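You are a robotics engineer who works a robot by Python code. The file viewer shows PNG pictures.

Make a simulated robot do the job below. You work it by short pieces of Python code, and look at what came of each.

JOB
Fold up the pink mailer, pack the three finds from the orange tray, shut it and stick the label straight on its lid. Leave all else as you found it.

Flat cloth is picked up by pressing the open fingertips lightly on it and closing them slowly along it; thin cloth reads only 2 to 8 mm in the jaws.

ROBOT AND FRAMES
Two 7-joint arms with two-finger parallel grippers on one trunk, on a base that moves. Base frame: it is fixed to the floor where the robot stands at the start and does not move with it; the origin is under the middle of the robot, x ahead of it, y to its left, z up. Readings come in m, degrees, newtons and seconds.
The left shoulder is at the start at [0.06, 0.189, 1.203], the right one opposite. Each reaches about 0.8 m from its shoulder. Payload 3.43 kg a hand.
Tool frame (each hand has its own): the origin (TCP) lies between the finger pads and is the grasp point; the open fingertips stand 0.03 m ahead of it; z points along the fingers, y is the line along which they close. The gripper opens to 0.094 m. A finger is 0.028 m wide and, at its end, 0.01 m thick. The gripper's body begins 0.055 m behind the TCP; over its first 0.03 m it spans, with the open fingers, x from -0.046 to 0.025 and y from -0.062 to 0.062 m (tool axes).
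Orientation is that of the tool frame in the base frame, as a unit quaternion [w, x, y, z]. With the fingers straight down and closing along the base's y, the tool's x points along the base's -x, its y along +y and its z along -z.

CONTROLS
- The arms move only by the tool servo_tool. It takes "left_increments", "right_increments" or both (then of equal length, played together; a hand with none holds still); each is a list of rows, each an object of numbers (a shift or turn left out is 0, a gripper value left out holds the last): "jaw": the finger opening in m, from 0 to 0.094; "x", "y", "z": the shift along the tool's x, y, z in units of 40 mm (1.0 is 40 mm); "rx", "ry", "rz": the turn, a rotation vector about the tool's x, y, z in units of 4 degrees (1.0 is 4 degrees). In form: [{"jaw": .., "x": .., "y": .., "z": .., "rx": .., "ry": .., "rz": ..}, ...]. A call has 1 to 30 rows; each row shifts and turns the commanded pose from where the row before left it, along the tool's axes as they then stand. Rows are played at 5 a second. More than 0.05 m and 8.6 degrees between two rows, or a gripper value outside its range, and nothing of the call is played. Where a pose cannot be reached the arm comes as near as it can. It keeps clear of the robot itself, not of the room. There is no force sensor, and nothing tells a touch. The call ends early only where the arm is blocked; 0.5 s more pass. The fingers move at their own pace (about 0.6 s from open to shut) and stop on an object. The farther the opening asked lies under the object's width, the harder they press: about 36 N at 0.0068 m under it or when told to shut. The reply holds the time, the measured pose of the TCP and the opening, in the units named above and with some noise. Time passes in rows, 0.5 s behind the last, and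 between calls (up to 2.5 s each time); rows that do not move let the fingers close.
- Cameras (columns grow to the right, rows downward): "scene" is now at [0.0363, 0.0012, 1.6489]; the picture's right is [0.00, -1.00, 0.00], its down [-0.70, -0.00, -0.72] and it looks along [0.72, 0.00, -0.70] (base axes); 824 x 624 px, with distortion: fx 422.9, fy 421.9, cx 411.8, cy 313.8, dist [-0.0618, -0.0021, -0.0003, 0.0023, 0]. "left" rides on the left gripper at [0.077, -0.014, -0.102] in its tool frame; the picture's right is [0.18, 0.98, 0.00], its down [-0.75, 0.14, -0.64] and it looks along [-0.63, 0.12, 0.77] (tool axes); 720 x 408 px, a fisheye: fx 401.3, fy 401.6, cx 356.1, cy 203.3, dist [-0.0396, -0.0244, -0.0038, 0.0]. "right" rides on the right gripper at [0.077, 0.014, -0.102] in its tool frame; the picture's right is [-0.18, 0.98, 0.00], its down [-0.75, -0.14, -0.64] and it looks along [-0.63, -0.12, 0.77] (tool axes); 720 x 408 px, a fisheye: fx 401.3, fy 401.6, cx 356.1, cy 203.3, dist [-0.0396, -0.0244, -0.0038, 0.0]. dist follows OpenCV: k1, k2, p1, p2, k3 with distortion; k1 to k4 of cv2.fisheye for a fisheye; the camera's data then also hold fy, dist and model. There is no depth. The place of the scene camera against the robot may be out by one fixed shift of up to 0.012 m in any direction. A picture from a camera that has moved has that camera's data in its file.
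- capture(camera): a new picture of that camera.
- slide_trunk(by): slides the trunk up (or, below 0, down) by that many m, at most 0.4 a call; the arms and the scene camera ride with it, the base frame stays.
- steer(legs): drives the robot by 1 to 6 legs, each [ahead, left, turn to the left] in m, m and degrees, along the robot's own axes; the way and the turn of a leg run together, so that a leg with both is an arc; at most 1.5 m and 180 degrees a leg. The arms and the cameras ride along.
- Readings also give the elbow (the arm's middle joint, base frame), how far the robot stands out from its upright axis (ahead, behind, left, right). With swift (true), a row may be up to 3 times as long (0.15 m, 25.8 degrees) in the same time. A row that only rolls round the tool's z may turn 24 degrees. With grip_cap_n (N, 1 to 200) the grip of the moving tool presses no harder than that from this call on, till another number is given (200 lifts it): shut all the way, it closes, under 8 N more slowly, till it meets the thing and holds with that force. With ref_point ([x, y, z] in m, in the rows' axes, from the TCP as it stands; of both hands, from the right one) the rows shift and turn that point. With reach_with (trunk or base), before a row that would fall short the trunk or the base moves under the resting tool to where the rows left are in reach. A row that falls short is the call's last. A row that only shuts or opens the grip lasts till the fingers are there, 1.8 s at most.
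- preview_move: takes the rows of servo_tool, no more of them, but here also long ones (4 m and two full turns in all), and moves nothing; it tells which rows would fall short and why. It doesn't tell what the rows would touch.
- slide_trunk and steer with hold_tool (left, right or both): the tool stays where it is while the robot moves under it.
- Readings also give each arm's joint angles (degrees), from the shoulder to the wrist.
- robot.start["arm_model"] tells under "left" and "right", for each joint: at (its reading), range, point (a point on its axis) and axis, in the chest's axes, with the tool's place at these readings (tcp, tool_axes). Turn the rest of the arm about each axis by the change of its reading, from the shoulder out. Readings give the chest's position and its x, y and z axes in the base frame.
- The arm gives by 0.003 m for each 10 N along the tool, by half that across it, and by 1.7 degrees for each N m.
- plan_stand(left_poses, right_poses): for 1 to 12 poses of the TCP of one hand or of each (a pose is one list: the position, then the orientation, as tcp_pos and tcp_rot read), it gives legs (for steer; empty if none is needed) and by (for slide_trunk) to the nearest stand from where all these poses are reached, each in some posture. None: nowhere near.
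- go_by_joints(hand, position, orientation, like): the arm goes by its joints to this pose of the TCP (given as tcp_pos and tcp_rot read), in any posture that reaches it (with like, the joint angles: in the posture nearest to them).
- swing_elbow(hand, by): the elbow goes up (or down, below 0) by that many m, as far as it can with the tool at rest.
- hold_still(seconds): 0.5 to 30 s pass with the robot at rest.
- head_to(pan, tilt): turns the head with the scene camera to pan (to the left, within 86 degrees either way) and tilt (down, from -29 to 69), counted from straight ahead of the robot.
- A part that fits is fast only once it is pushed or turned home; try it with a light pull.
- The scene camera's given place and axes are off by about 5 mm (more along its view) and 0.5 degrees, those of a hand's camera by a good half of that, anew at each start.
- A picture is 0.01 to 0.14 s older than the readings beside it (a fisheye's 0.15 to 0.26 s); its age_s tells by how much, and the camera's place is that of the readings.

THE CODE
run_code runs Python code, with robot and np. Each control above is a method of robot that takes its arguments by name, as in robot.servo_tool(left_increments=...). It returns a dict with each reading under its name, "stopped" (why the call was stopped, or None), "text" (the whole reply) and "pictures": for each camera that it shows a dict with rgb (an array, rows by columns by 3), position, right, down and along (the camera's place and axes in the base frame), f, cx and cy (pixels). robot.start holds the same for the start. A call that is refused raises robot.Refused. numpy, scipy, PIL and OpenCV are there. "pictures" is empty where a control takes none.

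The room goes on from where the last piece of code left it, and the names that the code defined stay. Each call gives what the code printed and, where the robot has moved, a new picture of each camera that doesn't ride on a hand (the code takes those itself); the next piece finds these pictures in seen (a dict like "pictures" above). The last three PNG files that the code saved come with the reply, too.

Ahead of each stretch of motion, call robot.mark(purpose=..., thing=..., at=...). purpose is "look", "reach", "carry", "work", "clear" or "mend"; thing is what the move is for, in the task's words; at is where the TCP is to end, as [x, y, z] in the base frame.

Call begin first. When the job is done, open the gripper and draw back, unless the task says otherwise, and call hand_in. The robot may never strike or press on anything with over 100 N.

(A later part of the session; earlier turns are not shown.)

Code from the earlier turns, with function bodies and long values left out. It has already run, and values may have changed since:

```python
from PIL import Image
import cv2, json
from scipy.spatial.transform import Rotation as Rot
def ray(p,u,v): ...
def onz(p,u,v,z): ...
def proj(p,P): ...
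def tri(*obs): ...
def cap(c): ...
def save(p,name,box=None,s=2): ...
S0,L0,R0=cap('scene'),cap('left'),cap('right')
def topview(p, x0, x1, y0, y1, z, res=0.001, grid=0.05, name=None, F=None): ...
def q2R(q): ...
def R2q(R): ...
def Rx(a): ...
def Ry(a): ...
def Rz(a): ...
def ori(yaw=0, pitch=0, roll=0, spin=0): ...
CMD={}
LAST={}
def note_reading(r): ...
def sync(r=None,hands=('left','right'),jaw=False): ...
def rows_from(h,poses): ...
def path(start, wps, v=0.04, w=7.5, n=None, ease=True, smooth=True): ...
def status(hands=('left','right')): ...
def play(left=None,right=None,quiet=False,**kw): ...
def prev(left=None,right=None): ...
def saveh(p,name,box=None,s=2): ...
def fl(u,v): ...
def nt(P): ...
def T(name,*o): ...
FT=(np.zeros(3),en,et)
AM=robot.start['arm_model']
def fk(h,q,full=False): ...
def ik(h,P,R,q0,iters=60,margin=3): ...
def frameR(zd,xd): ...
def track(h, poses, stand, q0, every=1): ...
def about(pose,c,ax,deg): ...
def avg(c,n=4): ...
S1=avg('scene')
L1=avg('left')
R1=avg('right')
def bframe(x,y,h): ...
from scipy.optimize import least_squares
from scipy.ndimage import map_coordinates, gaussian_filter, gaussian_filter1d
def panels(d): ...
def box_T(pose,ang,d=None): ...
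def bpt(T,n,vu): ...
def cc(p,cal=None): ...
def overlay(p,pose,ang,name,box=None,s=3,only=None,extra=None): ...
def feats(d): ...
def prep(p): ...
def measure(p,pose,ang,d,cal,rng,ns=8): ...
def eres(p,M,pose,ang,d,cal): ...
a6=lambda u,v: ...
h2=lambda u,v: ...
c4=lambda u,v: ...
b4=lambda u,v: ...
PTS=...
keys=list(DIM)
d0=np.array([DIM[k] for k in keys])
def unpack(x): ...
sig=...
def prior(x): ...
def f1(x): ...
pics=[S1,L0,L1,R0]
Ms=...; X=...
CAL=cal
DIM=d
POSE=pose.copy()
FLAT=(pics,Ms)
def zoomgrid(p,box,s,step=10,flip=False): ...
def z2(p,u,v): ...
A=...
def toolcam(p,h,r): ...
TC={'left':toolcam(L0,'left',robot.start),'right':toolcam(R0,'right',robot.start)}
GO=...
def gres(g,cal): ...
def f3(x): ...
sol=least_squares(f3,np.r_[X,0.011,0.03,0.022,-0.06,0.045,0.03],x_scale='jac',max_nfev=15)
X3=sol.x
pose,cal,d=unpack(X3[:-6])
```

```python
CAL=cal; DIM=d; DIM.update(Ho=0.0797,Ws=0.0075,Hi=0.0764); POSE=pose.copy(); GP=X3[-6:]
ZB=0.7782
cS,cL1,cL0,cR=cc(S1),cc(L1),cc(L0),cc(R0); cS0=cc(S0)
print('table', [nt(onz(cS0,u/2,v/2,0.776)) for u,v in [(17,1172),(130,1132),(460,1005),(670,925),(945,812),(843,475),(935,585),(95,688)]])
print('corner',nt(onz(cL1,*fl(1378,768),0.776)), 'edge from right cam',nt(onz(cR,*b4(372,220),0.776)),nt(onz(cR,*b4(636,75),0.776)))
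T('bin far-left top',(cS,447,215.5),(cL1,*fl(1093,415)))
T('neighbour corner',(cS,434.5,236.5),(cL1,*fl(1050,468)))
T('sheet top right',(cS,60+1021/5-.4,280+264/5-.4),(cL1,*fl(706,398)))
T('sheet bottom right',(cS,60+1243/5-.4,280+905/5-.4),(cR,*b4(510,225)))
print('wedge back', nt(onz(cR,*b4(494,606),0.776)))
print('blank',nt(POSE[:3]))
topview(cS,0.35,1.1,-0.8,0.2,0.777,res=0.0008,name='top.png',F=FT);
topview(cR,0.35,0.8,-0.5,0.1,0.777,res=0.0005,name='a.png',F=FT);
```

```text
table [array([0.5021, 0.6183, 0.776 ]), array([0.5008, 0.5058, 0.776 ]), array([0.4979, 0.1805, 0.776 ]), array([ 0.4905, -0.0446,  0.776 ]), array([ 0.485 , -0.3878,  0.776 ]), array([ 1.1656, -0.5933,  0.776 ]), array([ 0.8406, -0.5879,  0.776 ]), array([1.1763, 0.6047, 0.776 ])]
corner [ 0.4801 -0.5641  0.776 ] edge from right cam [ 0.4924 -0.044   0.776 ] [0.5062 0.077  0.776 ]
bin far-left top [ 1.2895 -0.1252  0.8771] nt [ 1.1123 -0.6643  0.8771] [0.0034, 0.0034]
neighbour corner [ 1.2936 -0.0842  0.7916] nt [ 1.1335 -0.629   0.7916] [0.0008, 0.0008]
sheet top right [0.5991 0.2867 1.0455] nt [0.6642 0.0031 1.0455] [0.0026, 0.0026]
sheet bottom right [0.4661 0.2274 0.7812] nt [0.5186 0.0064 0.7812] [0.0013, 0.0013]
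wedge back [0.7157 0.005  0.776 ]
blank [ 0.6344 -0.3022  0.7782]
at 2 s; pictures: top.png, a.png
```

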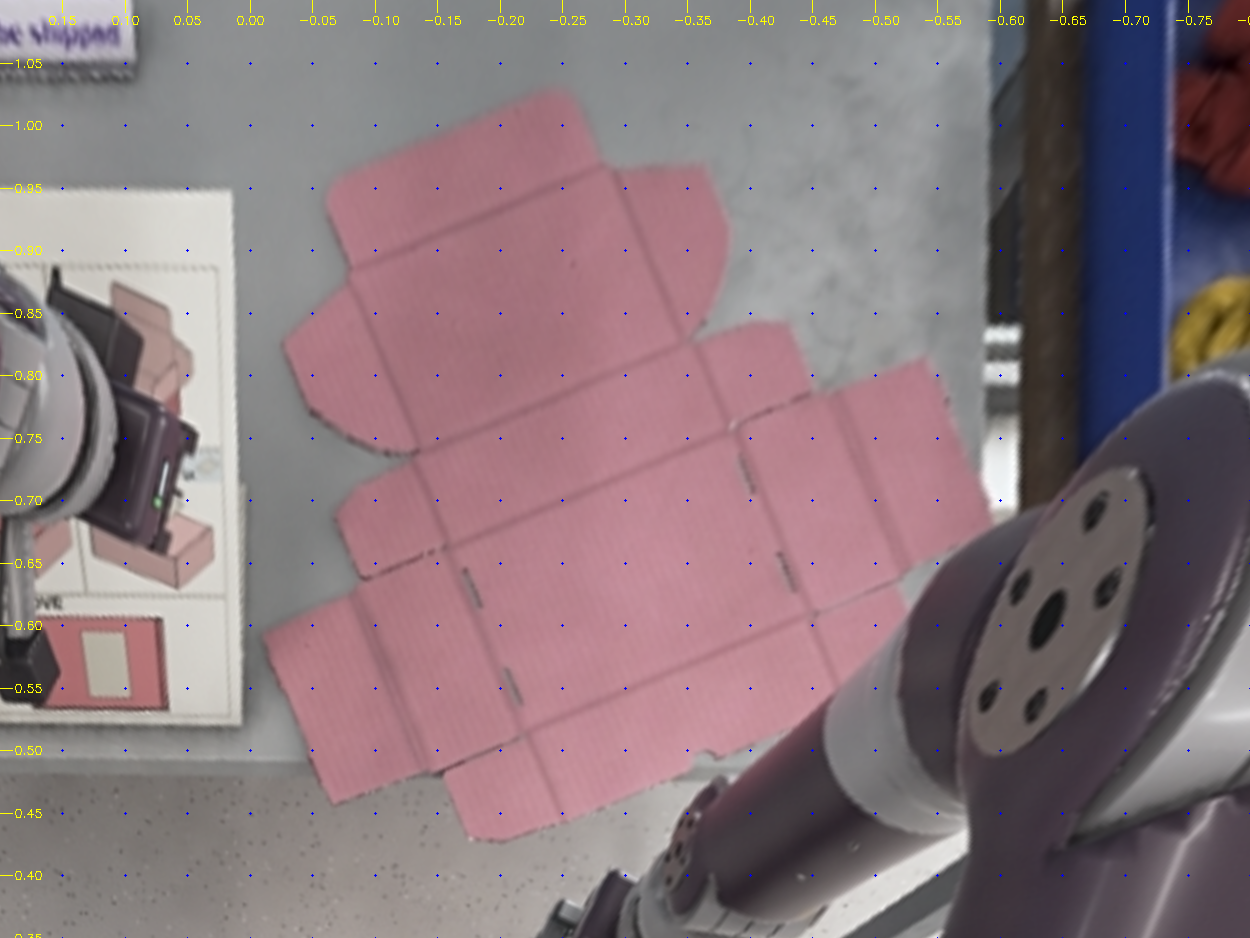

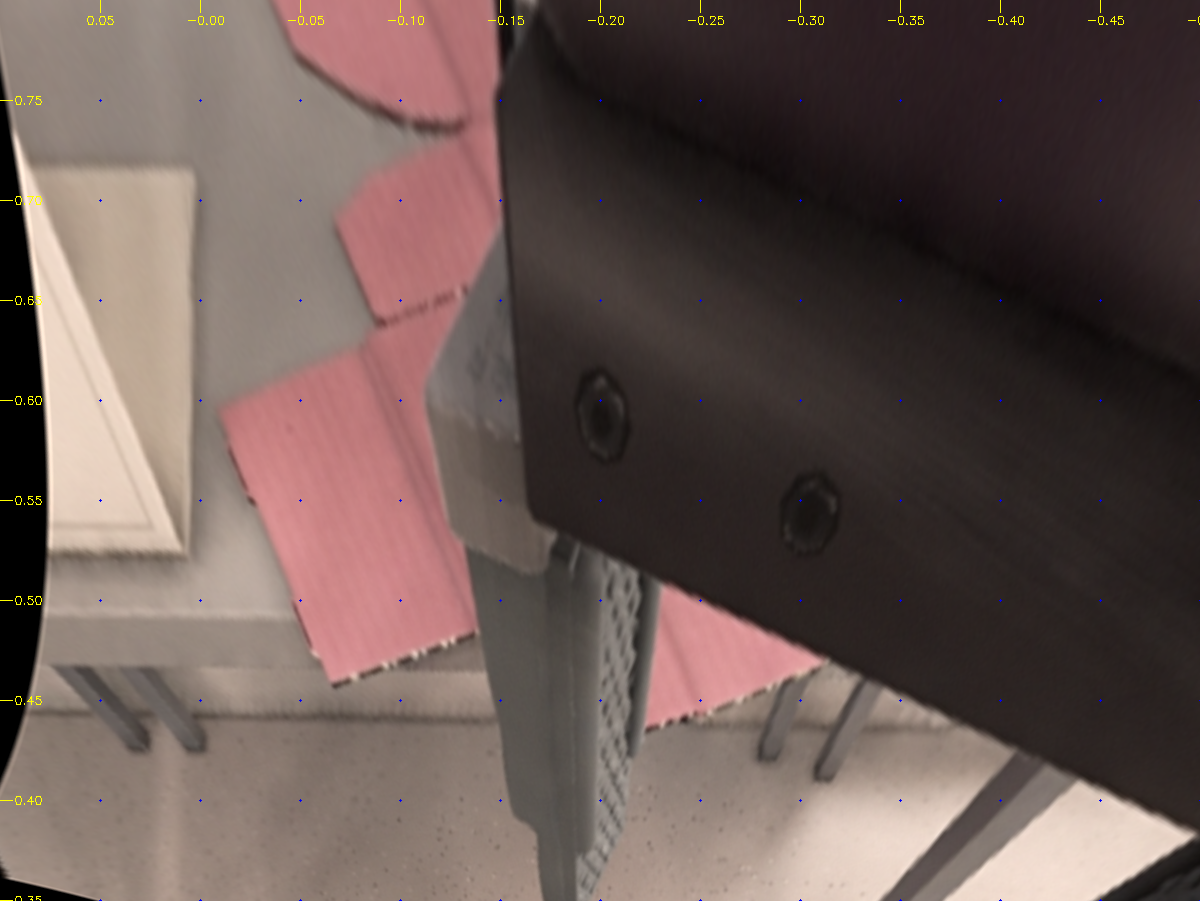

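```python
HT=24.35
en=np.array([np.cos(np.radians(HT)),np.sin(np.radians(HT)),0]); et=np.array([-en[1],en[0],0]); FT=(np.zeros(3),en,et); ez=np.array([0,0,1.])
def W(n,t,z): return n*en+t*et+z*ez
print('neighbour front',[nt(onz(cS,u,v,0.79)) for u,v in [(668,353),(822,276)]],'bin near corner',nt(onz(cS,677,320,0.877)),'blank',nt(POSE[:3]))
def chestT():
    return np.array(LAST['chest position']),np.array(LAST['chest axes']).T
def sim(h,poses,every=3,q0=None,base=None):
    c,A=chestT() if base is None else (W(*base[:3]),Rz(base[3]))
    q=np.array(q0 if q0 is not None else LAST[h+'_joint angles'],float)
    for i,ps in enumerate(poses):
        q,ep,er=ik(h,A.T@(np.array(ps[0])-c),A.T@ps[1],q)
        bad=ep>0.002 or er>1
        if i%every==0 or bad or i==len(poses)-1: print(i,np.round(nt(ps[0]),3),np.round(q),'elbow',np.round(nt(A@fk(h,q,True)[2][3]+c),2),'BAD %.3f %.1f'%(ep,er) if bad else '')
    return q
def onpanel(pose,ang,n,p,Rl,jaw):
    P,T=box_T(pose,ang); return (bpt(T,n,p)[0],T[n][0]@Rl,jaw)
POSE_A=np.r_[W(0.5205,-0.296,ZB),HT]
vf=-DIM['D2']-DIM['Hf']
for side in (-1,1):
    a=np.radians(5); Rl=frameR((np.cos(a),np.sin(a),0),(0,side,0)); gl=np.array([vf+0.0,0.104,0.0005])
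    g=onpanel(POSE,{},'front',gl,Rl,0.04)
    pre=(g[0]-0.05*g[1][:,2],g[1],0.04)
    s1=path(CMD['right'],[pre])
    s2=path(pre,[g],v=0.025)
    s3=[]
    N=22
    for i in range(1,N+1):
        x=i/N; sm=lambda y:(lambda y:y*y*(3-2*y))(np.clip(y,0,1))
        ps=POSE+(POSE_A-POSE)*sm(x/0.6); ps[2]+=0.002*sm(x/0.2)
        s3.append(onpanel(ps,{'front':105*sm((x-0.15)/0.85)},'front',gl,Rl,0))
    print('side',side,len(s1)); sim('right',s1+s2+s3,4)
    prev(right=s1[1::2]+s2[-1:]+s3[1::2])
```

```text
.292 -0.244  0.906] [ -23.   -8.   92.   81. -115.   13.  114.] elbow [ 0.12 -0.2   1.35] 
8 [ 0.321 -0.254  0.875] [ -23.   11.   92.   77. -161.   45.  138.] elbow [ 0.15 -0.2   1.29] 
9 [ 0.328 -0.256  0.867] [ -24.   17.   92.   74. -161.   52.  135.] elbow [ 0.16 -0.2   1.27] BAD 0.004 2.4
10 [ 0.335 -0.258  0.859] [ -24.   20.   92.   70. -161.   52.  130.] elbow [ 0.17 -0.2   1.26] BAD 0.009 5.7
11 [ 0.342 -0.261  0.852] [ -24.   23.   92.   65. -161.   52.  125.] elbow [ 0.17 -0.2   1.25] BAD 0.015 9.7
12 [ 0.349 -0.263  0.844] [ -24.   27.   92.   60. -161.   52.  119.] elbow [ 0.17 -0.2   1.24] BAD 0.022 13.8
13 [ 0.356 -0.265  0.836] [ -24.   31.   92.   54. -161.   52.  114.] elbow [ 0.17 -0.2   1.23] BAD 0.028 17.8
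14 [ 0.363 -0.268  0.829] [ -25.   36.   92.   48. -161.   52.  109.] elbow [ 0.17 -0.2   1.21] BAD 0.035 21.7
15 [ 0.37  -0.27   0.821] [ -25.   41.   92.   40. -161.   52.  104.] elbow [ 0.17 -0.19  1.19] BAD 0.042 25.4
16 [ 0.377 -0.272  0.813] [ -25.   48.   92.   30. -161.   52.   99.] elbow [ 0.17 -0.19  1.17] BAD 0.051 28.7
17 [ 0.384 -0.275  0.805] [ -25.   67.   92.    5. -161.   52.   93.] elbow [ 0.15 -0.19  1.11] BAD 0.069 29.9
18 [ 0.392 -0.277  0.798] [ -26.   67.   92.    5. -161.   52.   88.] elbow [ 0.15 -0.19  1.11] BAD 0.065 34.7
19 [ 0.399 -0.279  0.79 ] [ -26.   67.   92.    5. -161.   52.   83.] elbow [ 0.15 -0.19  1.11] BAD 0.064 39.5
20 [ 0.406 -0.282  0.782] [ -27.   67.   92.    5. -161.   52.   78.] elbow [ 0.15 -0.19  1.11] BAD 0.065 44.2
21 [ 0.409 -0.283  0.779] [ -27.   67.   92.    5. -161.   52.   76.] elbow [ 0.15 -0.19  1.11] BAD 0.066 46.4
22 [ 0.417 -0.279  0.779] [ -28.   66.   92.    5. -161.   52.   76.] elbow [ 0.15 -0.19  1.11] BAD 0.063 45.8
23 [ 0.432 -0.271  0.779] [ -29.   66.   92.    5. -161.   52.   76.] elbow [ 0.15 -0.18  1.11] BAD 0.060 44.7
24 [ 0.446 -0.263  0.779] [ -29.   65.   92.    5. -161.   52.   76.] elbow [ 0.15 -0.18  1.11] BAD 0.058 43.7
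25 [ 0.453 -0.259  0.779] [ -30.   64.   92.    5. -161.   52.   76.] elbow [ 0.15 -0.18  1.12] BAD 0.058 43.2
26 [ 0.451 -0.258  0.779] [ -30.   65.   92.    5. -161.   52.   77.] elbow [ 0.15 -0.18  1.11] BAD 0.057 42.9
27 [ 0.446 -0.255  0.78 ] [ -30.   65.   92.    5. -161.   52.   77.] elbow [ 0.15 -0.18  1.11] BAD 0.055 41.9
28 [ 0.439 -0.25   0.78 ] [ -30.   65.   92.    5. -161.   52.   77.] elbow [ 0.15 -0.18  1.11] BAD 0.053 40.4
29 [ 0.43  -0.243  0.781] [ -31.   66.   92.    5. -161.   52.   78.] elbow [ 0.15 -0.18  1.11] BAD 0.051 38.4
30 [ 0.421 -0.236  0.784] [ -31.   66.   92.    5. -161.   52.   78.] elbow [ 0.15 -0.18  1.11] BAD 0.050 35.2
31 [ 0.411 -0.229  0.789] [ -32.   67.   92.    5. -161.   52.   78.] elbow [ 0.15 -0.17  1.11] BAD 0.051 31.0
32 [ 0.401 -0.221  0.795] [ -32.   67.   92.    5. -161.   52.   78.] elbow [ 0.15 -0.17  1.11] BAD 0.054 26.1
33 [ 0.394 -0.213  0.803] [ -33.   68.   92.    5. -161.   52.   79.] elbow [ 0.14 -0.17  1.11] BAD 0.060 21.1
34 [ 0.388 -0.206  0.812] [ -34.   43.   92.   39. -161.   52.   81.] elbow [ 0.17 -0.17  1.18] BAD 0.030 19.5
35 [ 0.385 -0.2    0.821] [ -34.   38.   92.   47. -161.   52.   82.] elbow [ 0.17 -0.16  1.2 ] BAD 0.022 15.3
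36 [ 0.386 -0.196  0.83 ] [ -33.   31.   92.   51. -161.   44.   81.] elbow [ 0.17 -0.17  1.23] BAD 0.017 12.8
37 [ 0.39  -0.193  0.838] [ -31.   24.   92.   51. -161.   28.   78.] elbow [ 0.17 -0.17  1.25] BAD 0.012 10.5
38 [ 0.397 -0.192  0.845] [ -28.   21.   92.   47. -161.   12.   74.] elbow [ 0.17 -0.19  1.26] BAD 0.008 7.6
40 [ 0.417 -0.192  0.855] [ -22.   38.   54.   70. -102.   -6.   10.] elbow [ 0.23 -0.21  1.29] 
42 [ 0.437 -0.192  0.859] [ -22.   73.  -12.   96. -161.  -20.   70.] elbow [ 0.28 -0.21  1.3 ] BAD 0.001 1.3
43 [ 0.445 -0.192  0.859] [ -21.   76.  -12.   89. -161.  -29.   70.] elbow [ 0.29 -0.21  1.29] BAD 0.004 4.8
44 [ 0.452 -0.192  0.858] [ -20.   74.   -3.   79. -161.  -37.   71.] elbow [ 0.29 -0.22  1.27] BAD 0.010 7.5
45 [ 0.457 -0.192  0.857] [ -20.   76.   -3.   74. -161.  -43.   72.] elbow [ 0.29 -0.22  1.26] BAD 0.012 9.6
46 [ 0.461 -0.192  0.856] [ -19.   77.   -3.   70. -161.  -47.   73.] elbow [ 0.29 -0.22  1.25] BAD 0.014 10.9
47 [ 0.462 -0.192  0.856] [ -19.   78.   -3.   69. -161.  -49.   73.] elbow [ 0.29 -0.22  1.25] BAD 0.014 11.4
right hand would fall short: row 5, 6, 7, 8, 9, 10, 11, 12, 13, 14, 15, 16, 17, 18, 19, 20, 21, 22, 23 (row 5: joint 3, 5 at its end (1 is at the shoulder); short by 0.003 m and 2.0 degrees; no clear posture reaches the last pose from here; it does with the base 0.1 m ahead and 0.0 to the left; it does with the tool turned by [6.0, -14.0, -1.0] degrees about the base axes; with reach_with the robot looks for a place from which the rows are in reach)
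side 1 14
0 [ 0.266 -0.236  0.934] [-14.  19.  42. 110.  26.   7. -10.] elbow [ 0.18 -0.23  1.4 ] 
4 [ 0.312 -0.251  0.884] [  2.   7.  92.  64.  82.  30. -69.] elbow [ 0.13 -0.27  1.31] 
8 [ 0.358 -0.266  0.834] [ 10.  38.  92.  36. 100.  52. -81.] elbow [ 0.14 -0.31  1.2 ] BAD 0.003 4.1
9 [ 0.369 -0.27   0.822] [  9.  44.  92.  28. 103.  52. -79.] elbow [ 0.14 -0.3   1.18] BAD 0.008 9.6
10 [ 0.381 -0.274  0.809] [  7.  52.  92.  16. 106.  52. -74.] elbow [ 0.14 -0.3   1.15] BAD 0.016 14.3
11 [ 0.392 -0.277  0.797] [  6.  61.  92.   5. 111.  52. -71.] elbow [ 0.13 -0.29  1.13] BAD 0.021 18.6
12 [ 0.404 -0.281  0.784] [  4.  63.  90.   5. 117.  52. -71.] elbow [ 0.14 -0.28  1.12] BAD 0.021 24.0
13 [ 0.409 -0.283  0.779] [  3.  66.  87.   5. 120.  52. -71.] elbow [ 0.14 -0.28  1.11] BAD 0.023 26.2
14 [ 0.417 -0.279  0.779] [  2.  68.  85.   5. 121.  52. -71.] elbow [ 0.15 -0.28  1.11] BAD 0.023 25.6
15 [ 0.432 -0.271  0.779] [  0.  71.  81.   5. 123.  52. -70.] elbow [ 0.15 -0.28  1.1 ] BAD 0.023 24.5
16 [ 0.446 -0.263  0.779] [ -2.  74.  77.   5. 124.  52. -70.] elbow [ 0.16 -0.27  1.09] BAD 0.023 23.2
17 [ 0.453 -0.259  0.779] [ -2.  75.  75.   5. 125.  52. -70.] elbow [ 0.16 -0.27  1.09] BAD 0.023 22.7
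18 [ 0.451 -0.258  0.779] [ -3.  75.  76.   5. 125.  52. -70.] elbow [ 0.16 -0.27  1.09] BAD 0.023 22.7
19 [ 0.446 -0.255  0.78 ] [ -3.  73.  78.   5. 127.  52. -71.] elbow [ 0.16 -0.27  1.1 ] BAD 0.023 22.7
20 [ 0.439 -0.25   0.78 ] [ -4.  71.  82.   5. 130.  52. -73.] elbow [ 0.16 -0.26  1.1 ] BAD 0.023 22.8
21 [ 0.43  -0.243  0.781] [ -5.  68.  86.   5. 133.  52. -74.] elbow [ 0.15 -0.26  1.11] BAD 0.023 22.5
22 [ 0.421 -0.236  0.784] [ -6.  64.  92.   5. 136.  52. -76.] elbow [ 0.14 -0.25  1.12] BAD 0.021 20.9
23 [ 0.411 -0.229  0.789] [ -7.  65.  92.   5. 139.  52. -77.] elbow [ 0.14 -0.25  1.11] BAD 0.026 17.5
24 [ 0.401 -0.221  0.795] [ -8.  65.  92.   5. 141.  52. -77.] elbow [ 0.14 -0.25  1.11] BAD 0.035 13.1
25 [ 0.394 -0.213  0.803] [ -9.  66.  92.   5. 143.  52. -77.] elbow [ 0.14 -0.24  1.11] BAD 0.046 7.9
26 [ 0.388 -0.206  0.812] [-13.  44.  92.  37. 155.  52. -84.] elbow [ 0.17 -0.23  1.18] BAD 0.017 8.7
27 [ 0.385 -0.2    0.821] [-16.  38.  92.  46. 161.  52. -85.] elbow [ 0.17 -0.22  1.2 ] BAD 0.007 3.7
28 [ 0.386 -0.196  0.83 ] [-17.  32.  92.  52. 161.  47. -82.] elbow [ 0.17 -0.22  1.22] BAD 0.003 1.9
29 [ 0.39  -0.193  0.838] [-20.  25.  92.  53. 161.  33. -78.] elbow [ 0.17 -0.21  1.25] BAD 0.002 1.6
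32 [ 0.417 -0.192  0.855] [-22.  47.  35.  84. 125.   7. -37.] elbow [ 0.25 -0.21  1.3 ] 
36 [ 0.452 -0.192  0.858] [-23.  83. -18.  79.   7.  44.  83.] elbow [ 0.29 -0.2   1.26] 
38 [ 0.461 -0.192  0.856] [-23.  88. -20.  72.   6.  52.  85.] elbow [ 0.3  -0.2   1.24] BAD 0.007 2.3
39 [ 0.462 -0.192  0.856] [-23.  88. -20.  73.   6.  52.  85.] elbow [ 0.3  -0.2   1.24] BAD 0.009 3.0
right hand would fall short: row 5, 6, 7, 8, 9, 10, 11, 12, 13, 16, 19 (row 5: joint 3, 6 at its end (1 is at the shoulder); short by 0.021 m and 9.0 degrees; no clear posture reaches the last pose from here; it does with the base 0.1 m ahead and 0.0 to the left; it does with the tool turned by [13.0, -6.0, -4.0] degrees about the base axes; with reach_with the robot looks for a place from which the rows are in reach)
at 2 s; pictures: scene
```

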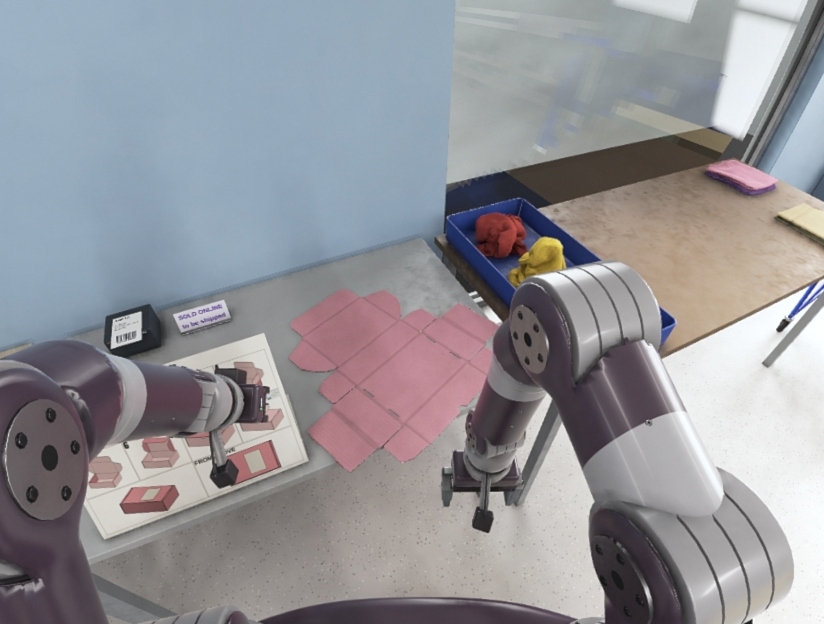

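```python
def ikall(h,P,R,base=None):
    # all postures for a pose, over joint 3 and both wrist bends
    c,A=chestT() if base is None else (W(*base[:3]),Rz(base[3]))
    P=A.T@(np.array(P)-c); R=A.T@R; m=AM[h]; pt=np.array(m['point']); rg=np.array(m['range'])
    Lw=np.linalg.norm(np.array(m['tcp'])-pt[5]); w=P-Lw*R[:,2]; d=w-pt[1]
    sg=1 if h=='left' else -1
    yaw=np.degrees(np.arctan2(d[1],d[0])); r=np.hypot(d[0],d[1]); z=d[2]
    def la(a,b): e=pt[b]-pt[a]; return np.linalg.norm(e),np.degrees(np.arctan2(np.hypot(e[0],e[1]),e[2]))
    (l1,a1),(l2,a2),(l3,a3)=la(1,2),la(2,3),la(3,5); at=m['at']; out=[]
    for q3 in np.arange(-24,94,6.):
        b=np.radians(a2-a1+q3-at[2]); ex,ez_=l2*np.sin(b),l1+l2*np.cos(b); l=np.hypot(ex,ez_); off=np.degrees(np.arctan2(ex,ez_))
        D=np.hypot(r,z); cg=(D*D-l*l-l3*l3)/(2*l*l3)
        if abs(cg)>1: continue
        g=np.arccos(cg); th=np.degrees(np.arctan2(r,z))-np.degrees(np.arctan2(l3*np.sin(g),l+l3*np.cos(g)))
        A1=th-off; q2=A1-a1+at[1]; A3=th+np.degrees(g); q4=(A3-a3)-(q2-at[1])-(q3-at[2])+at[3]
        q=np.array([sg*yaw,q2,q3,q4,0,0,0.]); _,R0_,_,ax=fk(h,q,True)
        e5,e6=ax[4],ax[5]; zt=R[:,2]; z0=R0_[:,2]; e3=np.cross(e6,z0)
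        tilt=np.degrees(np.arccos(np.clip(zt@z0,-1,1))); az=np.degrees(np.arctan2(zt@np.cross(e5,e3),zt@e3))
        for q5,q6 in ((az,tilt),((az+360)%360-180,-tilt)):
            qq=q.copy(); qq[4]=q5; qq[5]=q6; _,R1_,_,ax1=fk(h,qq,True)
            qq[6]=Rot.from_matrix(R@R1_.T).as_rotvec(degrees=True)@ax1[6]
            mg=np.minimum(qq-rg[:,0],rg[:,1]-qq).min()
            if mg>0: out.append((qq,mg))
    return out
def jpath(h,q1,goal,jaw,w=7.8,v=0.045,q0=None,start=None):
    c,A=chestT(); q0=np.array(q0 if q0 is not None else LAST[h+'_joint angles']); st=start or CMD[h]
    F=lambda q:(lambda p,R:(A@p+c,A@R))(*fk(h,q))
    a,b=F(q0),F(q1); wps=[]
    ra=Rot.from_matrix(st[1]@a[1].T).as_rotvec(); rb=Rot.from_matrix(goal[1]@b[1].T).as_rotvec()
    for s in np.linspace(0,1,21)[1:]:
        p,R=F(q0+(q1-q0)*s); wps.append((p+(1-s)*(st[0]-a[0])+s*(goal[0]-b[0]),Rot.from_rotvec((1-s)*ra+s*rb).as_matrix()@R,st[2]+(jaw-st[2])*s))
    return path(st,wps,v=v,w=w)
sm=lambda y:(lambda y:y*y*(3-2*y))(np.clip(y,0,1))
def planAB(side,yaw,N=20,th=105):
    a=np.radians(yaw); zd=np.array([np.cos(a),np.sin(a),0]); Rl=frameR(zd,(0,side,0)); gl=np.array([vf+0.028,0.110,0.0005])-0.03*zd
    g=onpanel(POSE,{},'front',gl,Rl,0.035); pre=(g[0]-0.055*g[1][:,2],g[1],0.05); s3=[]
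    for i in range(1,N+1):
        x=i/N; ps=POSE+(POSE_A-POSE)*sm(x/0.6); ps[2]+=0.002*sm(x/0.2)
        s3.append(onpanel(ps,{'front':th*sm((x-0.1)/0.9)},'front',gl,Rl,0))
    return gl,Rl,pre,g,s3
for side in (-1,1):
    gl,Rl,pre,g,s3=planAB(side,25)
    sols=[s for s in ikall('right',pre[0],pre[1]) if s[0][5]<0]
    print(side,[(np.round(s[0]),round(s[1])) for s in sols[::3]])
    if not sols: continue
    q1=max(sols,key=lambda s:s[1])[0]; s1=jpath('right',q1,pre,0.05); print(len(s1))
    sim('right',[g]+s3,4,q0=q1)
    prev(right=s1+[g]+s3[1::2])
```

```text
-1 [(array([ 16., 136., -24.,  39., -89., -90., -61.]), 2), (array([ 16., 126.,  -6.,  32., -89., -90., -62.]), 20)]
23
0 [ 0.456 -0.265  0.779] [  9. 128.  -3.  24. -83. -85. -59.] elbow [ 0.18 -0.33  0.99] 
4 [ 0.43  -0.247  0.786] [  8. 103.  18.  48. -75. -84. -78.] elbow [ 0.21 -0.34  1.06] 
8 [ 0.393 -0.214  0.816] [  1.  73.  34.  81. -56. -70. -85.] elbow [ 0.24 -0.32  1.17] 
12 [ 0.404 -0.199  0.849] [-10.  59.  22.  95. -63. -36. -47.] elbow [ 0.26 -0.27  1.28] 
16 [ 0.444 -0.199  0.858] [ -14.   78.   -8.   80. -143.  -43.   49.] elbow [ 0.29 -0.25  1.26] 
20 [ 0.462 -0.199  0.855] [ -15.   92.  -14.   56. -156.  -67.   70.] elbow [ 0.29 -0.25  1.2 ] 
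right hand would fall short: row 20, 21 (row 20: the arm would meet the robot's body; short by 0.011 m and 3.0 degrees; another posture of the arm reaches the last pose; with reach_with the robot looks for a place from which the rows are in reach)
1 [(array([ 16., 136., -24.,  39., -89., -90., 119.]), 2), (array([ 16., 126.,  -6.,  32., -89., -90., 118.]), 20)]
17
0 [ 0.456 -0.265  0.779] [  9. 127.  -3.  24. -83. -85. 121.] elbow [ 0.18 -0.33  0.99] 
4 [ 0.43  -0.247  0.786] [  8. 103.  18.  48. -75. -84. 102.] elbow [ 0.21 -0.34  1.06] 
8 [ 0.393 -0.214  0.816] [  1.  73.  34.  81. -56. -70.  95.] elbow [ 0.24 -0.32  1.17] 
12 [ 0.404 -0.199  0.849] [-10.  59.  22.  96. -63. -36. 133.] elbow [ 0.27 -0.27  1.28] 
14 [ 0.425 -0.199  0.856] [-12.  72.  -6. 104. -92. -27. 169.] elbow [ 0.28 -0.26  1.29] BAD 0.010 3.9
15 [ 0.435 -0.199  0.858] [-13.  71.  -6. 105. -90. -26. 169.] elbow [ 0.28 -0.26  1.29] BAD 0.026 10.3
16 [ 0.444 -0.199  0.858] [-14.  71.  -6. 106. -88. -25. 169.] elbow [ 0.28 -0.25  1.29] BAD 0.040 16.0
17 [ 0.451 -0.199  0.857] [-14.  72.  -6. 106. -86. -24. 169.] elbow [ 0.28 -0.25  1.29] BAD 0.052 20.7
18 [ 0.457 -0.199  0.856] [-15.  72.  -6. 107. -85. -23. 169.] elbow [ 0.28 -0.25  1.29] BAD 0.061 24.2
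19 [ 0.46  -0.199  0.856] [-15.  72.  -6. 107. -85. -22. 169.] elbow [ 0.28 -0.25  1.29] BAD 0.067 26.5
20 [ 0.462 -0.199  0.855] [-15.  72.  -6. 107. -84. -22. 169.] elbow [ 0.28 -0.25  1.29] BAD 0.069 27.3
right hand would fall short: row 13, 14, 15, 16, 17, 18, 19, 20, 21, 22, 28 (row 13: joint 4, 6 at its end (1 is at the shoulder); short by 0.02 m and 8.0 degrees; another posture of the arm reaches the last pose; with reach_with the robot looks for a place from which the rows are in reach)
at 2 s; pictures: scene
```

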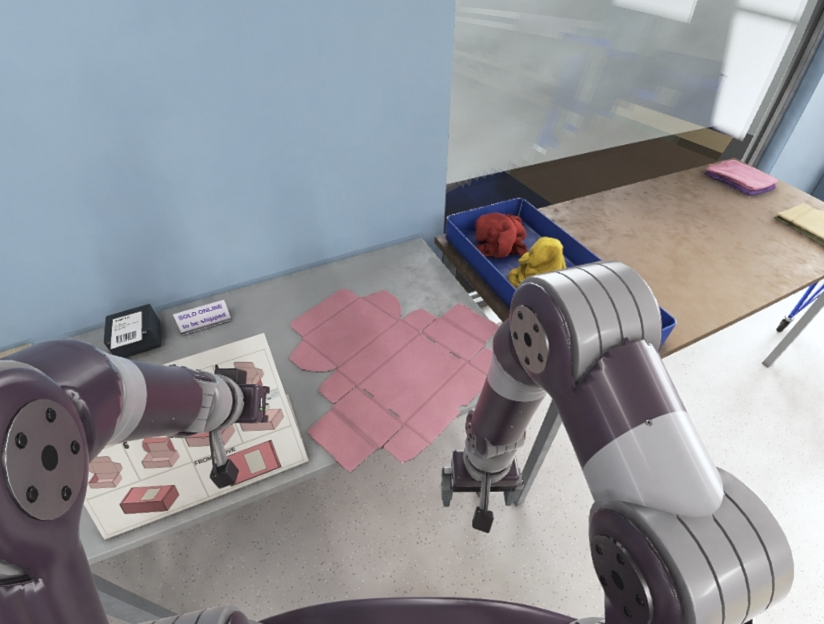

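```python
print('neighbour front',[nt(onz(cS,u,v,0.79)) for u,v in [(668,353),(822,276)]],'bin near corner',nt(onz(cS,677,320,0.877)),'blank',nt(POSE[:3]))
def margin(h,poses,base,sign=-1):
    ms=[]
    for ps in poses:
        s=[x for x in ikall(h,ps[0],ps[1],base) if x[0][5]*sign>0 or sign==0]
        ms.append(max([x[1] for x in s]) if s else -1)
    return np.array(ms)
gl,Rl,pre,g,s3=planAB(-1,25)
keyp=[pre,g]+s3[3::4]
for n in (0.0,0.04,0.08):
    for t in (-0.1,-0.16,-0.22):
        print(n,t,np.round(margin('right',keyp,(n,t,1.205,HT))), np.round(max(ikall('right',pre[0],pre[1],(n,t,1.205,HT)),key=lambda s:s[1])[0]))
```

```text
neighbour front [array([ 0.4027, -0.9333,  0.79  ]), array([ 0.4085, -1.7097,  0.79  ])] bin near corner [ 0.4364 -0.9525  0.877 ] blank [ 0.6394 -0.2916  0.7782]
0.0 -0.1 [25. 27. 28. 32. 47. 44. 21.] [ 37.  95.  48.  33. -85. -90. -86.]
0.0 -0.16 [25. 27. 26. 29. 47. 49. 25.] [ 26.  92.  54.  35. -74. -90. -91.]
0.0 -0.22 [24. 26. 25. 31. 50. 50. 27.] [ 12.  90.  60.  32. -61. -91. -92.]
0.04 -0.1 [25. 25. 25. 28. 41. 53. 27.] [  42.  113.    0.   80.  -91.  -90. -103.]
0.04 -0.16 [25. 24. 22. 23. 43. 59. 32.] [ 31.  89.  66.  28. -79. -90. -93.]
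0.04 -0.22 [23. 24. 20. 26. 47. 59. 34.] [ 15.  88.  72.  25. -64. -92. -94.]
0.08 -0.1 [27. 25. 25. 23. 38. 52. 35.] [  49.  111.    6.   81.  -97.  -88. -108.]
0.08 -0.16 [24. 23. 19. 17. 40. 53. 40.] [  37.   89.   66.   35.  -85.  -91. -100.]
0.08 -0.22 [20. 21. 16. 22. 41. 53. 43.] [  19.   88.   72.   33.  -68.  -95. -102.]
at 2 s; pictures: none, as the robot has not moved
```

```python
def leg_to(n,t,head):
    x,y,h=LAST['robot x, y, heading']; d=Rz(-h)@(W(n,t,0)-[x,y,0]); th=np.radians(head-h)
    if abs(th)<1e-3: return [float(d[0]),float(d[1]),0.0]
    V=np.array([[np.sin(th)/th,-(1-np.cos(th))/th],[(1-np.cos(th))/th,np.sin(th)/th]]); a=np.linalg.solve(V,d[:2])
    return [float(a[0]),float(a[1]),float(np.degrees(th))]
def drive(n,t,head,**kw):
    r=robot.steer(legs=[leg_to(n,t,head)],**kw); note_reading(r); sync()
    b=LAST['robot x, y, heading']; print('stopped',r['stopped'],'base nt',nt([b[0],b[1],0]),b[2],'chest',LAST['chest position'],LAST['stands out']); return r
robot.mark(purpose='reach',thing='pink mailer',at=[float(x) for x in W(0.363,-0.276,0.941)])
r=drive(0.03,-0.17,HT); status()
S2=avg('scene',3); L2=avg('left',2); R2=avg('right',2)
overlay(S2,POSE,{},'a.png',(330,200,700,520),3); saveh(L2,'b.png')
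```

```text
stopped None base nt [ 0.0287 -0.1738  0.    ] 24.8 chest [0.0992, -0.1458, 1.2047] [0.429, 0.264, 0.295, 0.271]
left pos [0.358  0.2464 1.1018] err mm [0. 0. 0.] rot err [0. 0. 0.] jaw 0.0001 q [14.3, -18.2, 46.3, 117.3, 66.2, 8.2, -78.2]
right pos [ 0.4447 -0.1022  0.9401] err mm [0. 0. 0.] rot err [0. 0. 0.] jaw 0.0942 q [-16.8, 24.3, 31.6, 116.8, 0.0, 7.3, 16.8]
at 5 s; pictures: scene, a.png, b.png
```

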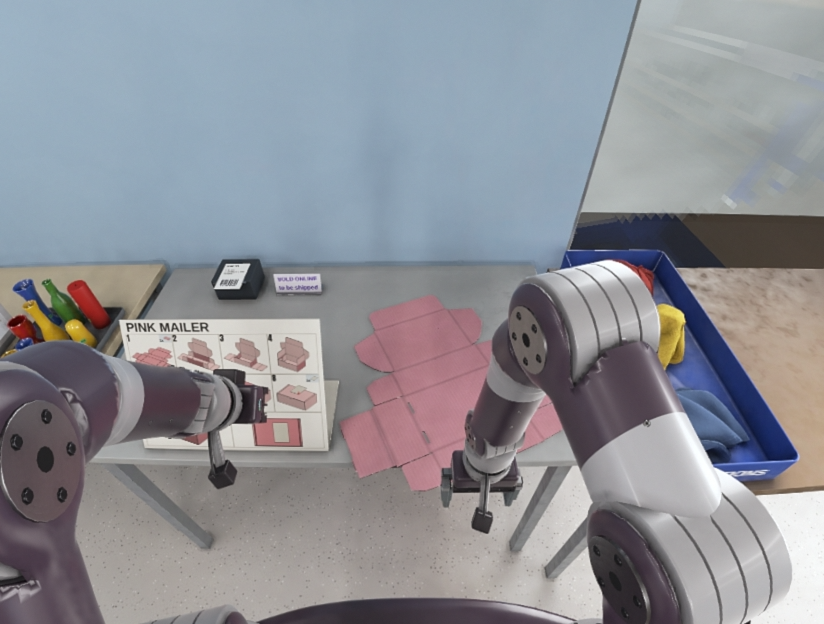

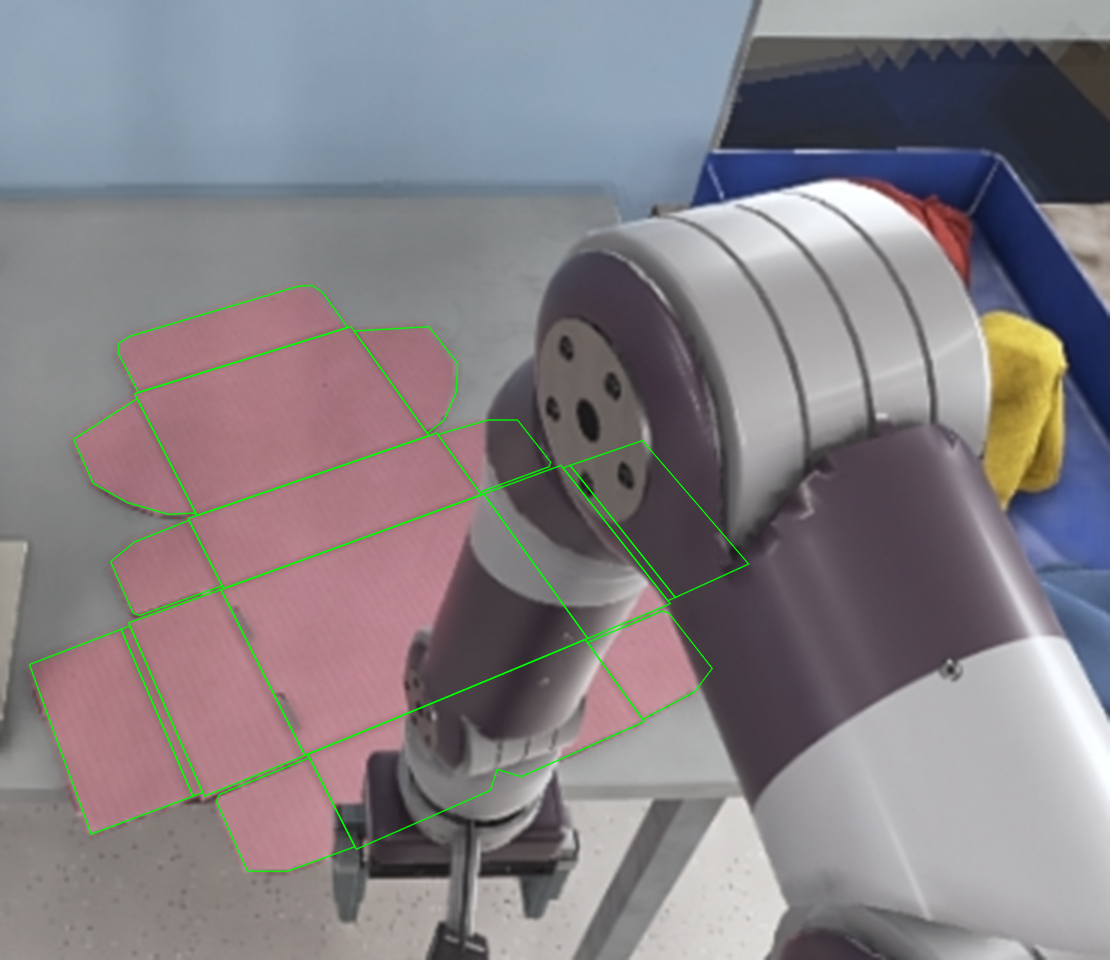

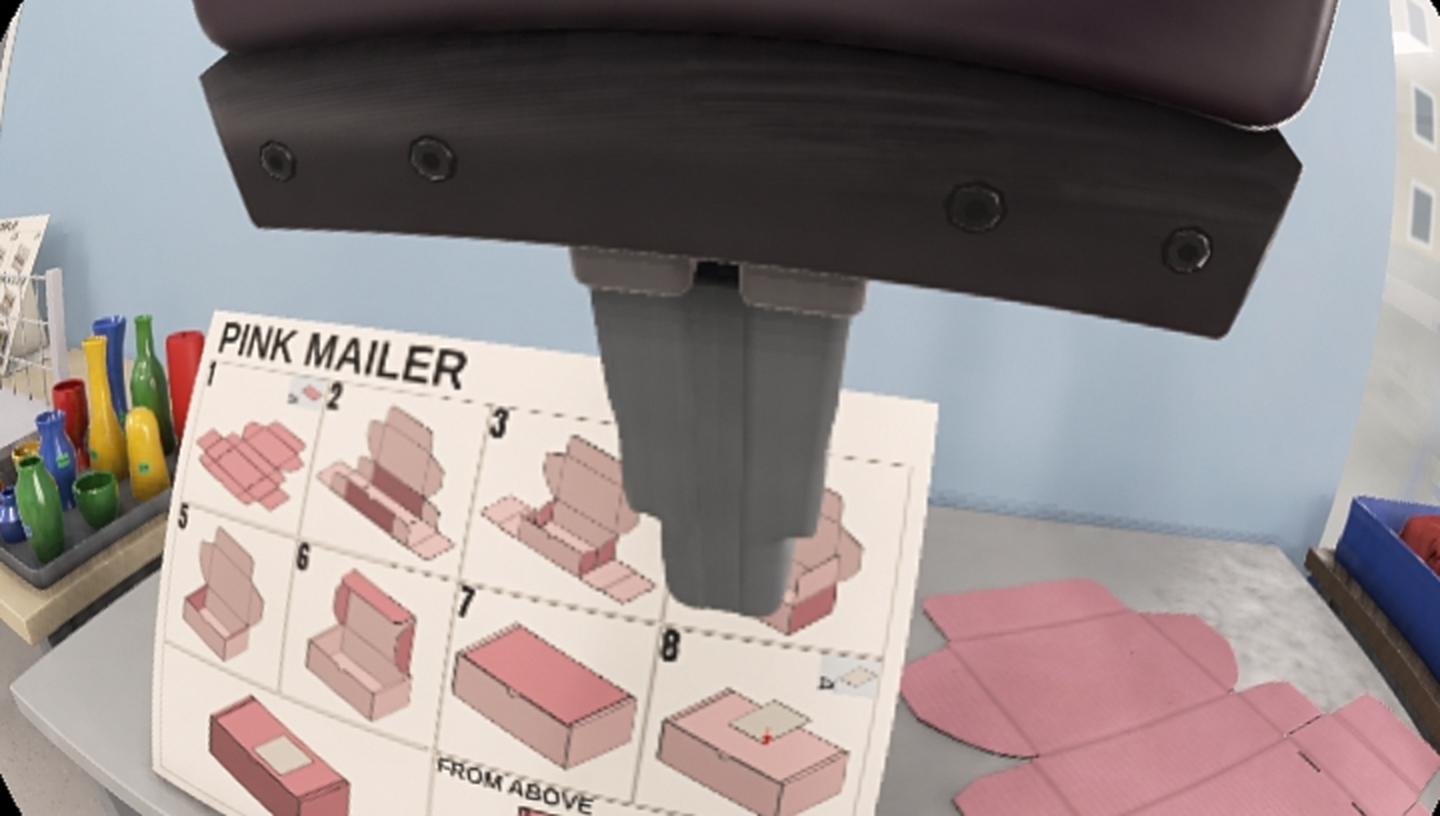

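```python
def hand_pts(h,ps):
    p,R,j=ps[:3]; s=-1 if h=='left' else 1; L=[]
    for z,tk in ((0.03,0.009),(0.008,0.011),(0.006,0.015),(-0.025,0.017),(-0.055,0.02)):
        for x in (-0.014,0.014):
            for y in (-j/2-tk,-j/2,j/2,j/2+tk): L.append((x,y,z))
    nf=len(L)
    for z in (-0.055,-0.085,-0.12):
        for x in (-0.046,-0.01,0.025):
            for y in (-0.062,-0.03,0,0.03,0.062): L.append((x,y,z))
    for dx in (-0.018,0.022):
        for dy in (-0.02,0.02):
            for dz in (-0.03,0.012): L.append((0.077+dx,0.014*s+dy,-0.102+dz))
    for z in (-0.15,-0.205,-0.24):
        for a in range(0,360,45): L.append((0.048*np.cos(np.radians(a)),0.048*np.sin(np.radians(a)),z))
    return np.array(L)@R.T+p,nf
def dbox(Q,lo,hi):
    d=np.maximum(np.array(lo)-Q,Q-np.array(hi)); return np.where((d>0).any(1),np.linalg.norm(np.maximum(d,0),axis=1),d.max(1))
def room(Pw):
    Q=np.c_[Pw@en,Pw@et,Pw[:,2]]
    o={'table':dbox(Q,(0.4915,-0.574,0.745),(1.18,0.62,0.776)),'nb':dbox(Q,(0.40,-2,0.745),(1.15,-0.608,0.793)),'bin':dbox(Q,(0.43,-0.96,0.79),(1.13,-0.645,0.88))}
    sh=np.maximum(dbox(Q,(0.518,0.014,0.77),(0.72,0.46,1.05)),((0.518+(Q[:,2]-0.778)*0.545)-Q[:,0])*0.878)
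    o['sheet']=sh
    return o
def clear(h,poses,thr=0.02):
    best={}
    for i,ps in enumerate(poses):
        Pw,nf=hand_pts(h,ps)
        for k,v in room(Pw).items():
            for nm,vv in (('finger',v[:nf]),('body',v[nf:])):
                if vv.min()<best.get((k,nm),(9,))[0]: best[(k,nm)]=(round(float(vv.min()),4),i)
    print('clear',h,{k:v for k,v in best.items() if v[0]<thr})
gl,Rl,pre,g,s3=planAB(-1,25)
sols=[s for s in ikall('right',pre[0],pre[1]) if s[0][5]<0]; print([(np.round(s[0]),round(s[1])) for s in sols[::3]])
q1=max(sols,key=lambda s:s[1])[0]; s1=jpath('right',q1,pre,0.05); print(len(s1)); print(np.round([nt(s[0]) for s in s1[::2]],3))
clear('right',s1,0.1); clear('right',[g]+s3,0.05)
sim('right',s1+[g]+s3,4)
prev(right=s1+[g]+s3[1::2]);
```

```text
[(array([  27.,  126.,  -24.,   98.,  -76.,  -95., -109.]), 2), (array([  27.,  117.,   -6.,   89.,  -76.,  -95., -110.]), 20), (array([  27.,  108.,   12.,   79.,  -76.,  -95., -108.]), 20), (array([  27.,  100.,   30.,   65.,  -75.,  -94., -105.]), 21), (array([  27.,   93.,   48.,   49.,  -75.,  -93., -100.]), 22), (array([ 27.,  89.,  66.,  28., -75., -91., -93.]), 24)]
22
[[ 0.377 -0.279  0.932]
 [ 0.425 -0.287  0.902]
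 [ 0.465 -0.295  0.873]
 [ 0.497 -0.302  0.847]
 [ 0.519 -0.309  0.823]
 [ 0.53  -0.313  0.803]
 [ 0.531 -0.316  0.787]
 [ 0.521 -0.317  0.775]
 [ 0.501 -0.316  0.769]
 [ 0.47  -0.312  0.769]
 [ 0.43  -0.307  0.776]]
clear right {('table', 'finger'): (-0.0147, 13), ('table', 'body'): (-0.0007, 15)}
clear right {('table', 'finger'): (0.0048, 0), ('table', 'body'): (0.0208, 0)}
0 [ 0.377 -0.279  0.932] [-16.  27.  32. 114.  -3.   5.  16.] elbow [ 0.3 -0.3  1.4] 
4 [ 0.465 -0.295  0.873] [ -8.  35.  44.  94. -17. -11.  -4.] elbow [ 0.34 -0.33  1.33] 
8 [ 0.519 -0.309  0.823] [ -0.  48.  48.  79. -30. -30. -25.] elbow [ 0.36 -0.36  1.26] 
12 [ 0.531 -0.316  0.787] [  8.  61.  52.  65. -43. -49. -46.] elbow [ 0.36 -0.4   1.19] 
16 [ 0.501 -0.316  0.769] [ 17.  75.  54.  52. -57. -69. -69.] elbow [ 0.33 -0.43  1.12] 
20 [ 0.43  -0.307  0.776] [ 26.  89.  57.  40. -73. -89. -94.] elbow [ 0.29 -0.46  1.06] 
24 [ 0.448 -0.26   0.78 ] [ 12.  90.  56.  39. -59. -93. -95.] elbow [ 0.3  -0.41  1.05] 
28 [ 0.408 -0.23   0.798] [ -4.  72.  71.  57. -33. -95. -95.] elbow [ 0.31 -0.35  1.11] 
32 [ 0.391 -0.202  0.834] [-22.  43.  70.  87. -10. -70. -72.] elbow [ 0.31 -0.27  1.23] 
36 [ 0.425 -0.199  0.856] [-14.  42.  41.  96. -52. -27. -26.] elbow [ 0.35 -0.3   1.31] 
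40 [ 0.457 -0.199  0.856] [ -10.   68.    1.   96. -126.  -34.   53.] elbow [ 0.39 -0.31  1.29] 
42 [ 0.462 -0.199  0.855] [ -10.   71.   -1.   93. -132.  -38.   61.] elbow [ 0.39 -0.31  1.28] 
every row is in reach
at 5 s; pictures: scene
```

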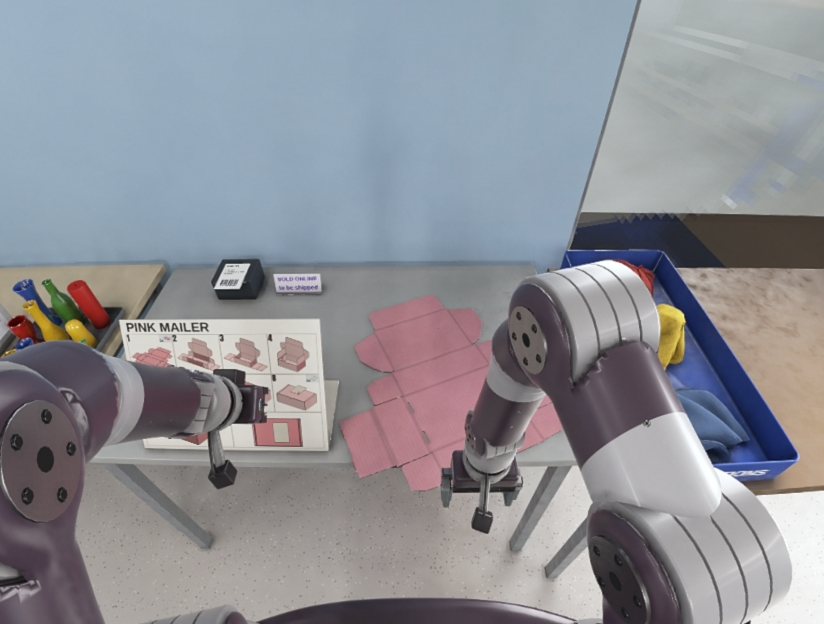

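```python
def panel_pts(pose,ang,step=0.008):
    from matplotlib.path import Path
    return None
def boxdist(Pw,pose,ang):
    P,T=box_T(pose,ang); out={}
    for n,(par,hp,ax,poly) in P.items():
        Q=(Pw-T[n][1])@T[n][0]; pl=(np.array(poly)*1000).astype(np.float32).reshape(-1,1,2)
        dd=np.array([max(0,-cv2.pointPolygonTest(pl,(float(q[0]*1000),float(q[1]*1000)),True))/1000 for q in Q])
        out[n]=np.hypot(dd,np.maximum(np.abs(Q[:,2]+0.001)-0.001,0))
    return out
def clearbox(h,poses,pose,ang,thr=0.015):
    best={}
    for i,ps in enumerate(poses):
        Pw,nf=hand_pts(h,ps)
        for k,v in boxdist(Pw,pose[i] if isinstance(pose,list) else pose,ang[i] if isinstance(ang,list) else ang).items():
            for nm,vv in (('finger',v[:nf]),('body',v[nf:])):
                if vv.min()<best.get((k,nm),(9,))[0]: best[(k,nm)]=(round(float(vv.min()),4),i)
    print('box',h,{k:v for k,v in best.items() if v[0]<thr})
def straighten(start,seq,goal,via=None):
    N=len(seq); ang=np.cumsum([Rot.from_matrix((seq[i-1][1] if i else start[1]).T@seq[i][1]).magnitude() for i in range(N)]); s=ang/ang[-1]
    a,b=start[0],goal[0]; m=(a+b)/2 if via is None else via
    return [((1-x)**2*a+2*x*(1-x)*m+x*x*b,q[1],q[2]) for x,q in zip(s,seq)]
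s1b=straighten(CMD['right'],s1,pre,W(0.39,-0.33,0.80))
clear('right',s1b,0.1); clearbox('right',s1b,POSE,{},0.05)
sim('right',s1b+[g]+s3,4)
prev(right=s1b+[g]+s3[1::2]);
```

```text
clear right {('table', 'finger'): (0.0413, 21), ('table', 'body'): (0.0573, 21)}
box right {('front', 'finger'): (0.0276, 21), ('feL', 'finger'): (0.0431, 21)}
0 [ 0.364 -0.279  0.933] [-17.  25.  33. 116.  -4.   4.  17.] elbow [ 0.3 -0.3  1.4] 
4 [ 0.375 -0.296  0.885] [-11.  -1.  86.  87. -13. -10.  -4.] elbow [ 0.24 -0.33  1.34] 
8 [ 0.385 -0.307  0.846] [ -1.  12.  92.  80. -23. -37. -32.] elbow [ 0.27 -0.36  1.29] 
12 [ 0.396 -0.313  0.815] [ 13.  33.  92.  66. -41. -58. -57.] elbow [ 0.28 -0.41  1.22] 
16 [ 0.407 -0.313  0.793] [ 24.  57.  88.  43. -62. -72. -75.] elbow [ 0.27 -0.44  1.14] 
20 [ 0.419 -0.307  0.78 ] [ 27.  85.  74.  21. -74. -88. -88.] elbow [ 0.25 -0.44  1.06] 
24 [ 0.448 -0.26   0.78 ] [ 12.  88.  71.  19. -59. -89. -89.] elbow [ 0.27 -0.4   1.05] 
28 [ 0.408 -0.23   0.798] [ -4.  65.  92.  34. -33. -87. -90.] elbow [ 0.26 -0.35  1.11] 
32 [ 0.391 -0.202  0.834] [-22.  30.  88.  72. -11. -62. -71.] elbow [ 0.28 -0.29  1.23] 
36 [ 0.425 -0.199  0.856] [-14.  35.  54.  87. -59. -25. -19.] elbow [ 0.33 -0.3   1.3 ] 
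40 [ 0.457 -0.199  0.856] [ -10.   65.    7.   92. -127.  -34.   54.] elbow [ 0.39 -0.31  1.29] 
42 [ 0.462 -0.199  0.855] [ -10.   68.    5.   89. -133.  -39.   61.] elbow [ 0.39 -0.31  1.28] 
every row is in reach
at 5 s; pictures: scene
```

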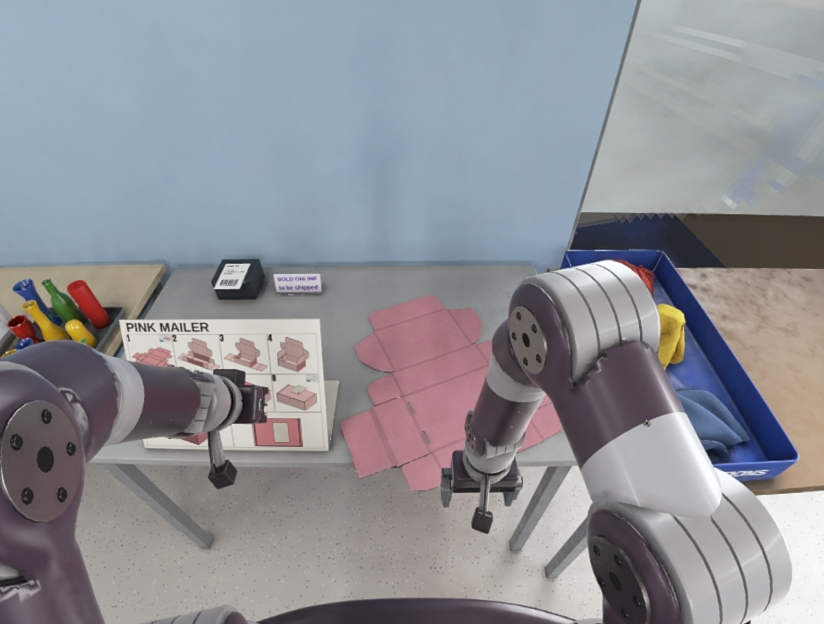

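```python
robot.mark(purpose='reach',thing='front wall of the pink mailer',at=[float(x) for x in g[0]])
r=play(right=s1b)
R3=avg('right',2); S3=avg('scene',3)
overlay(R3,POSE,{},'a.png',None,2,extra=[(W(0.4915,-0.5,0.776),W(0.4915,0,0.776))]); save(R3,'b.png',(200,0,560,204),4); overlay(S3,POSE,{},'c.png',(330,270,630,570),4)
```

```text
t 10.1 rows 22
right pos [ 0.5078 -0.1059  0.7787] err mm [-0.9 -0.2  0. ] rot err [ 0.1 -0.2  0.1] jaw 0.05 q [27.5, 87.0, 68.9, 26.1, -75.7, -90.7, -92.2]
at 10 s; pictures: scene, a.png, b.png, c.png
```

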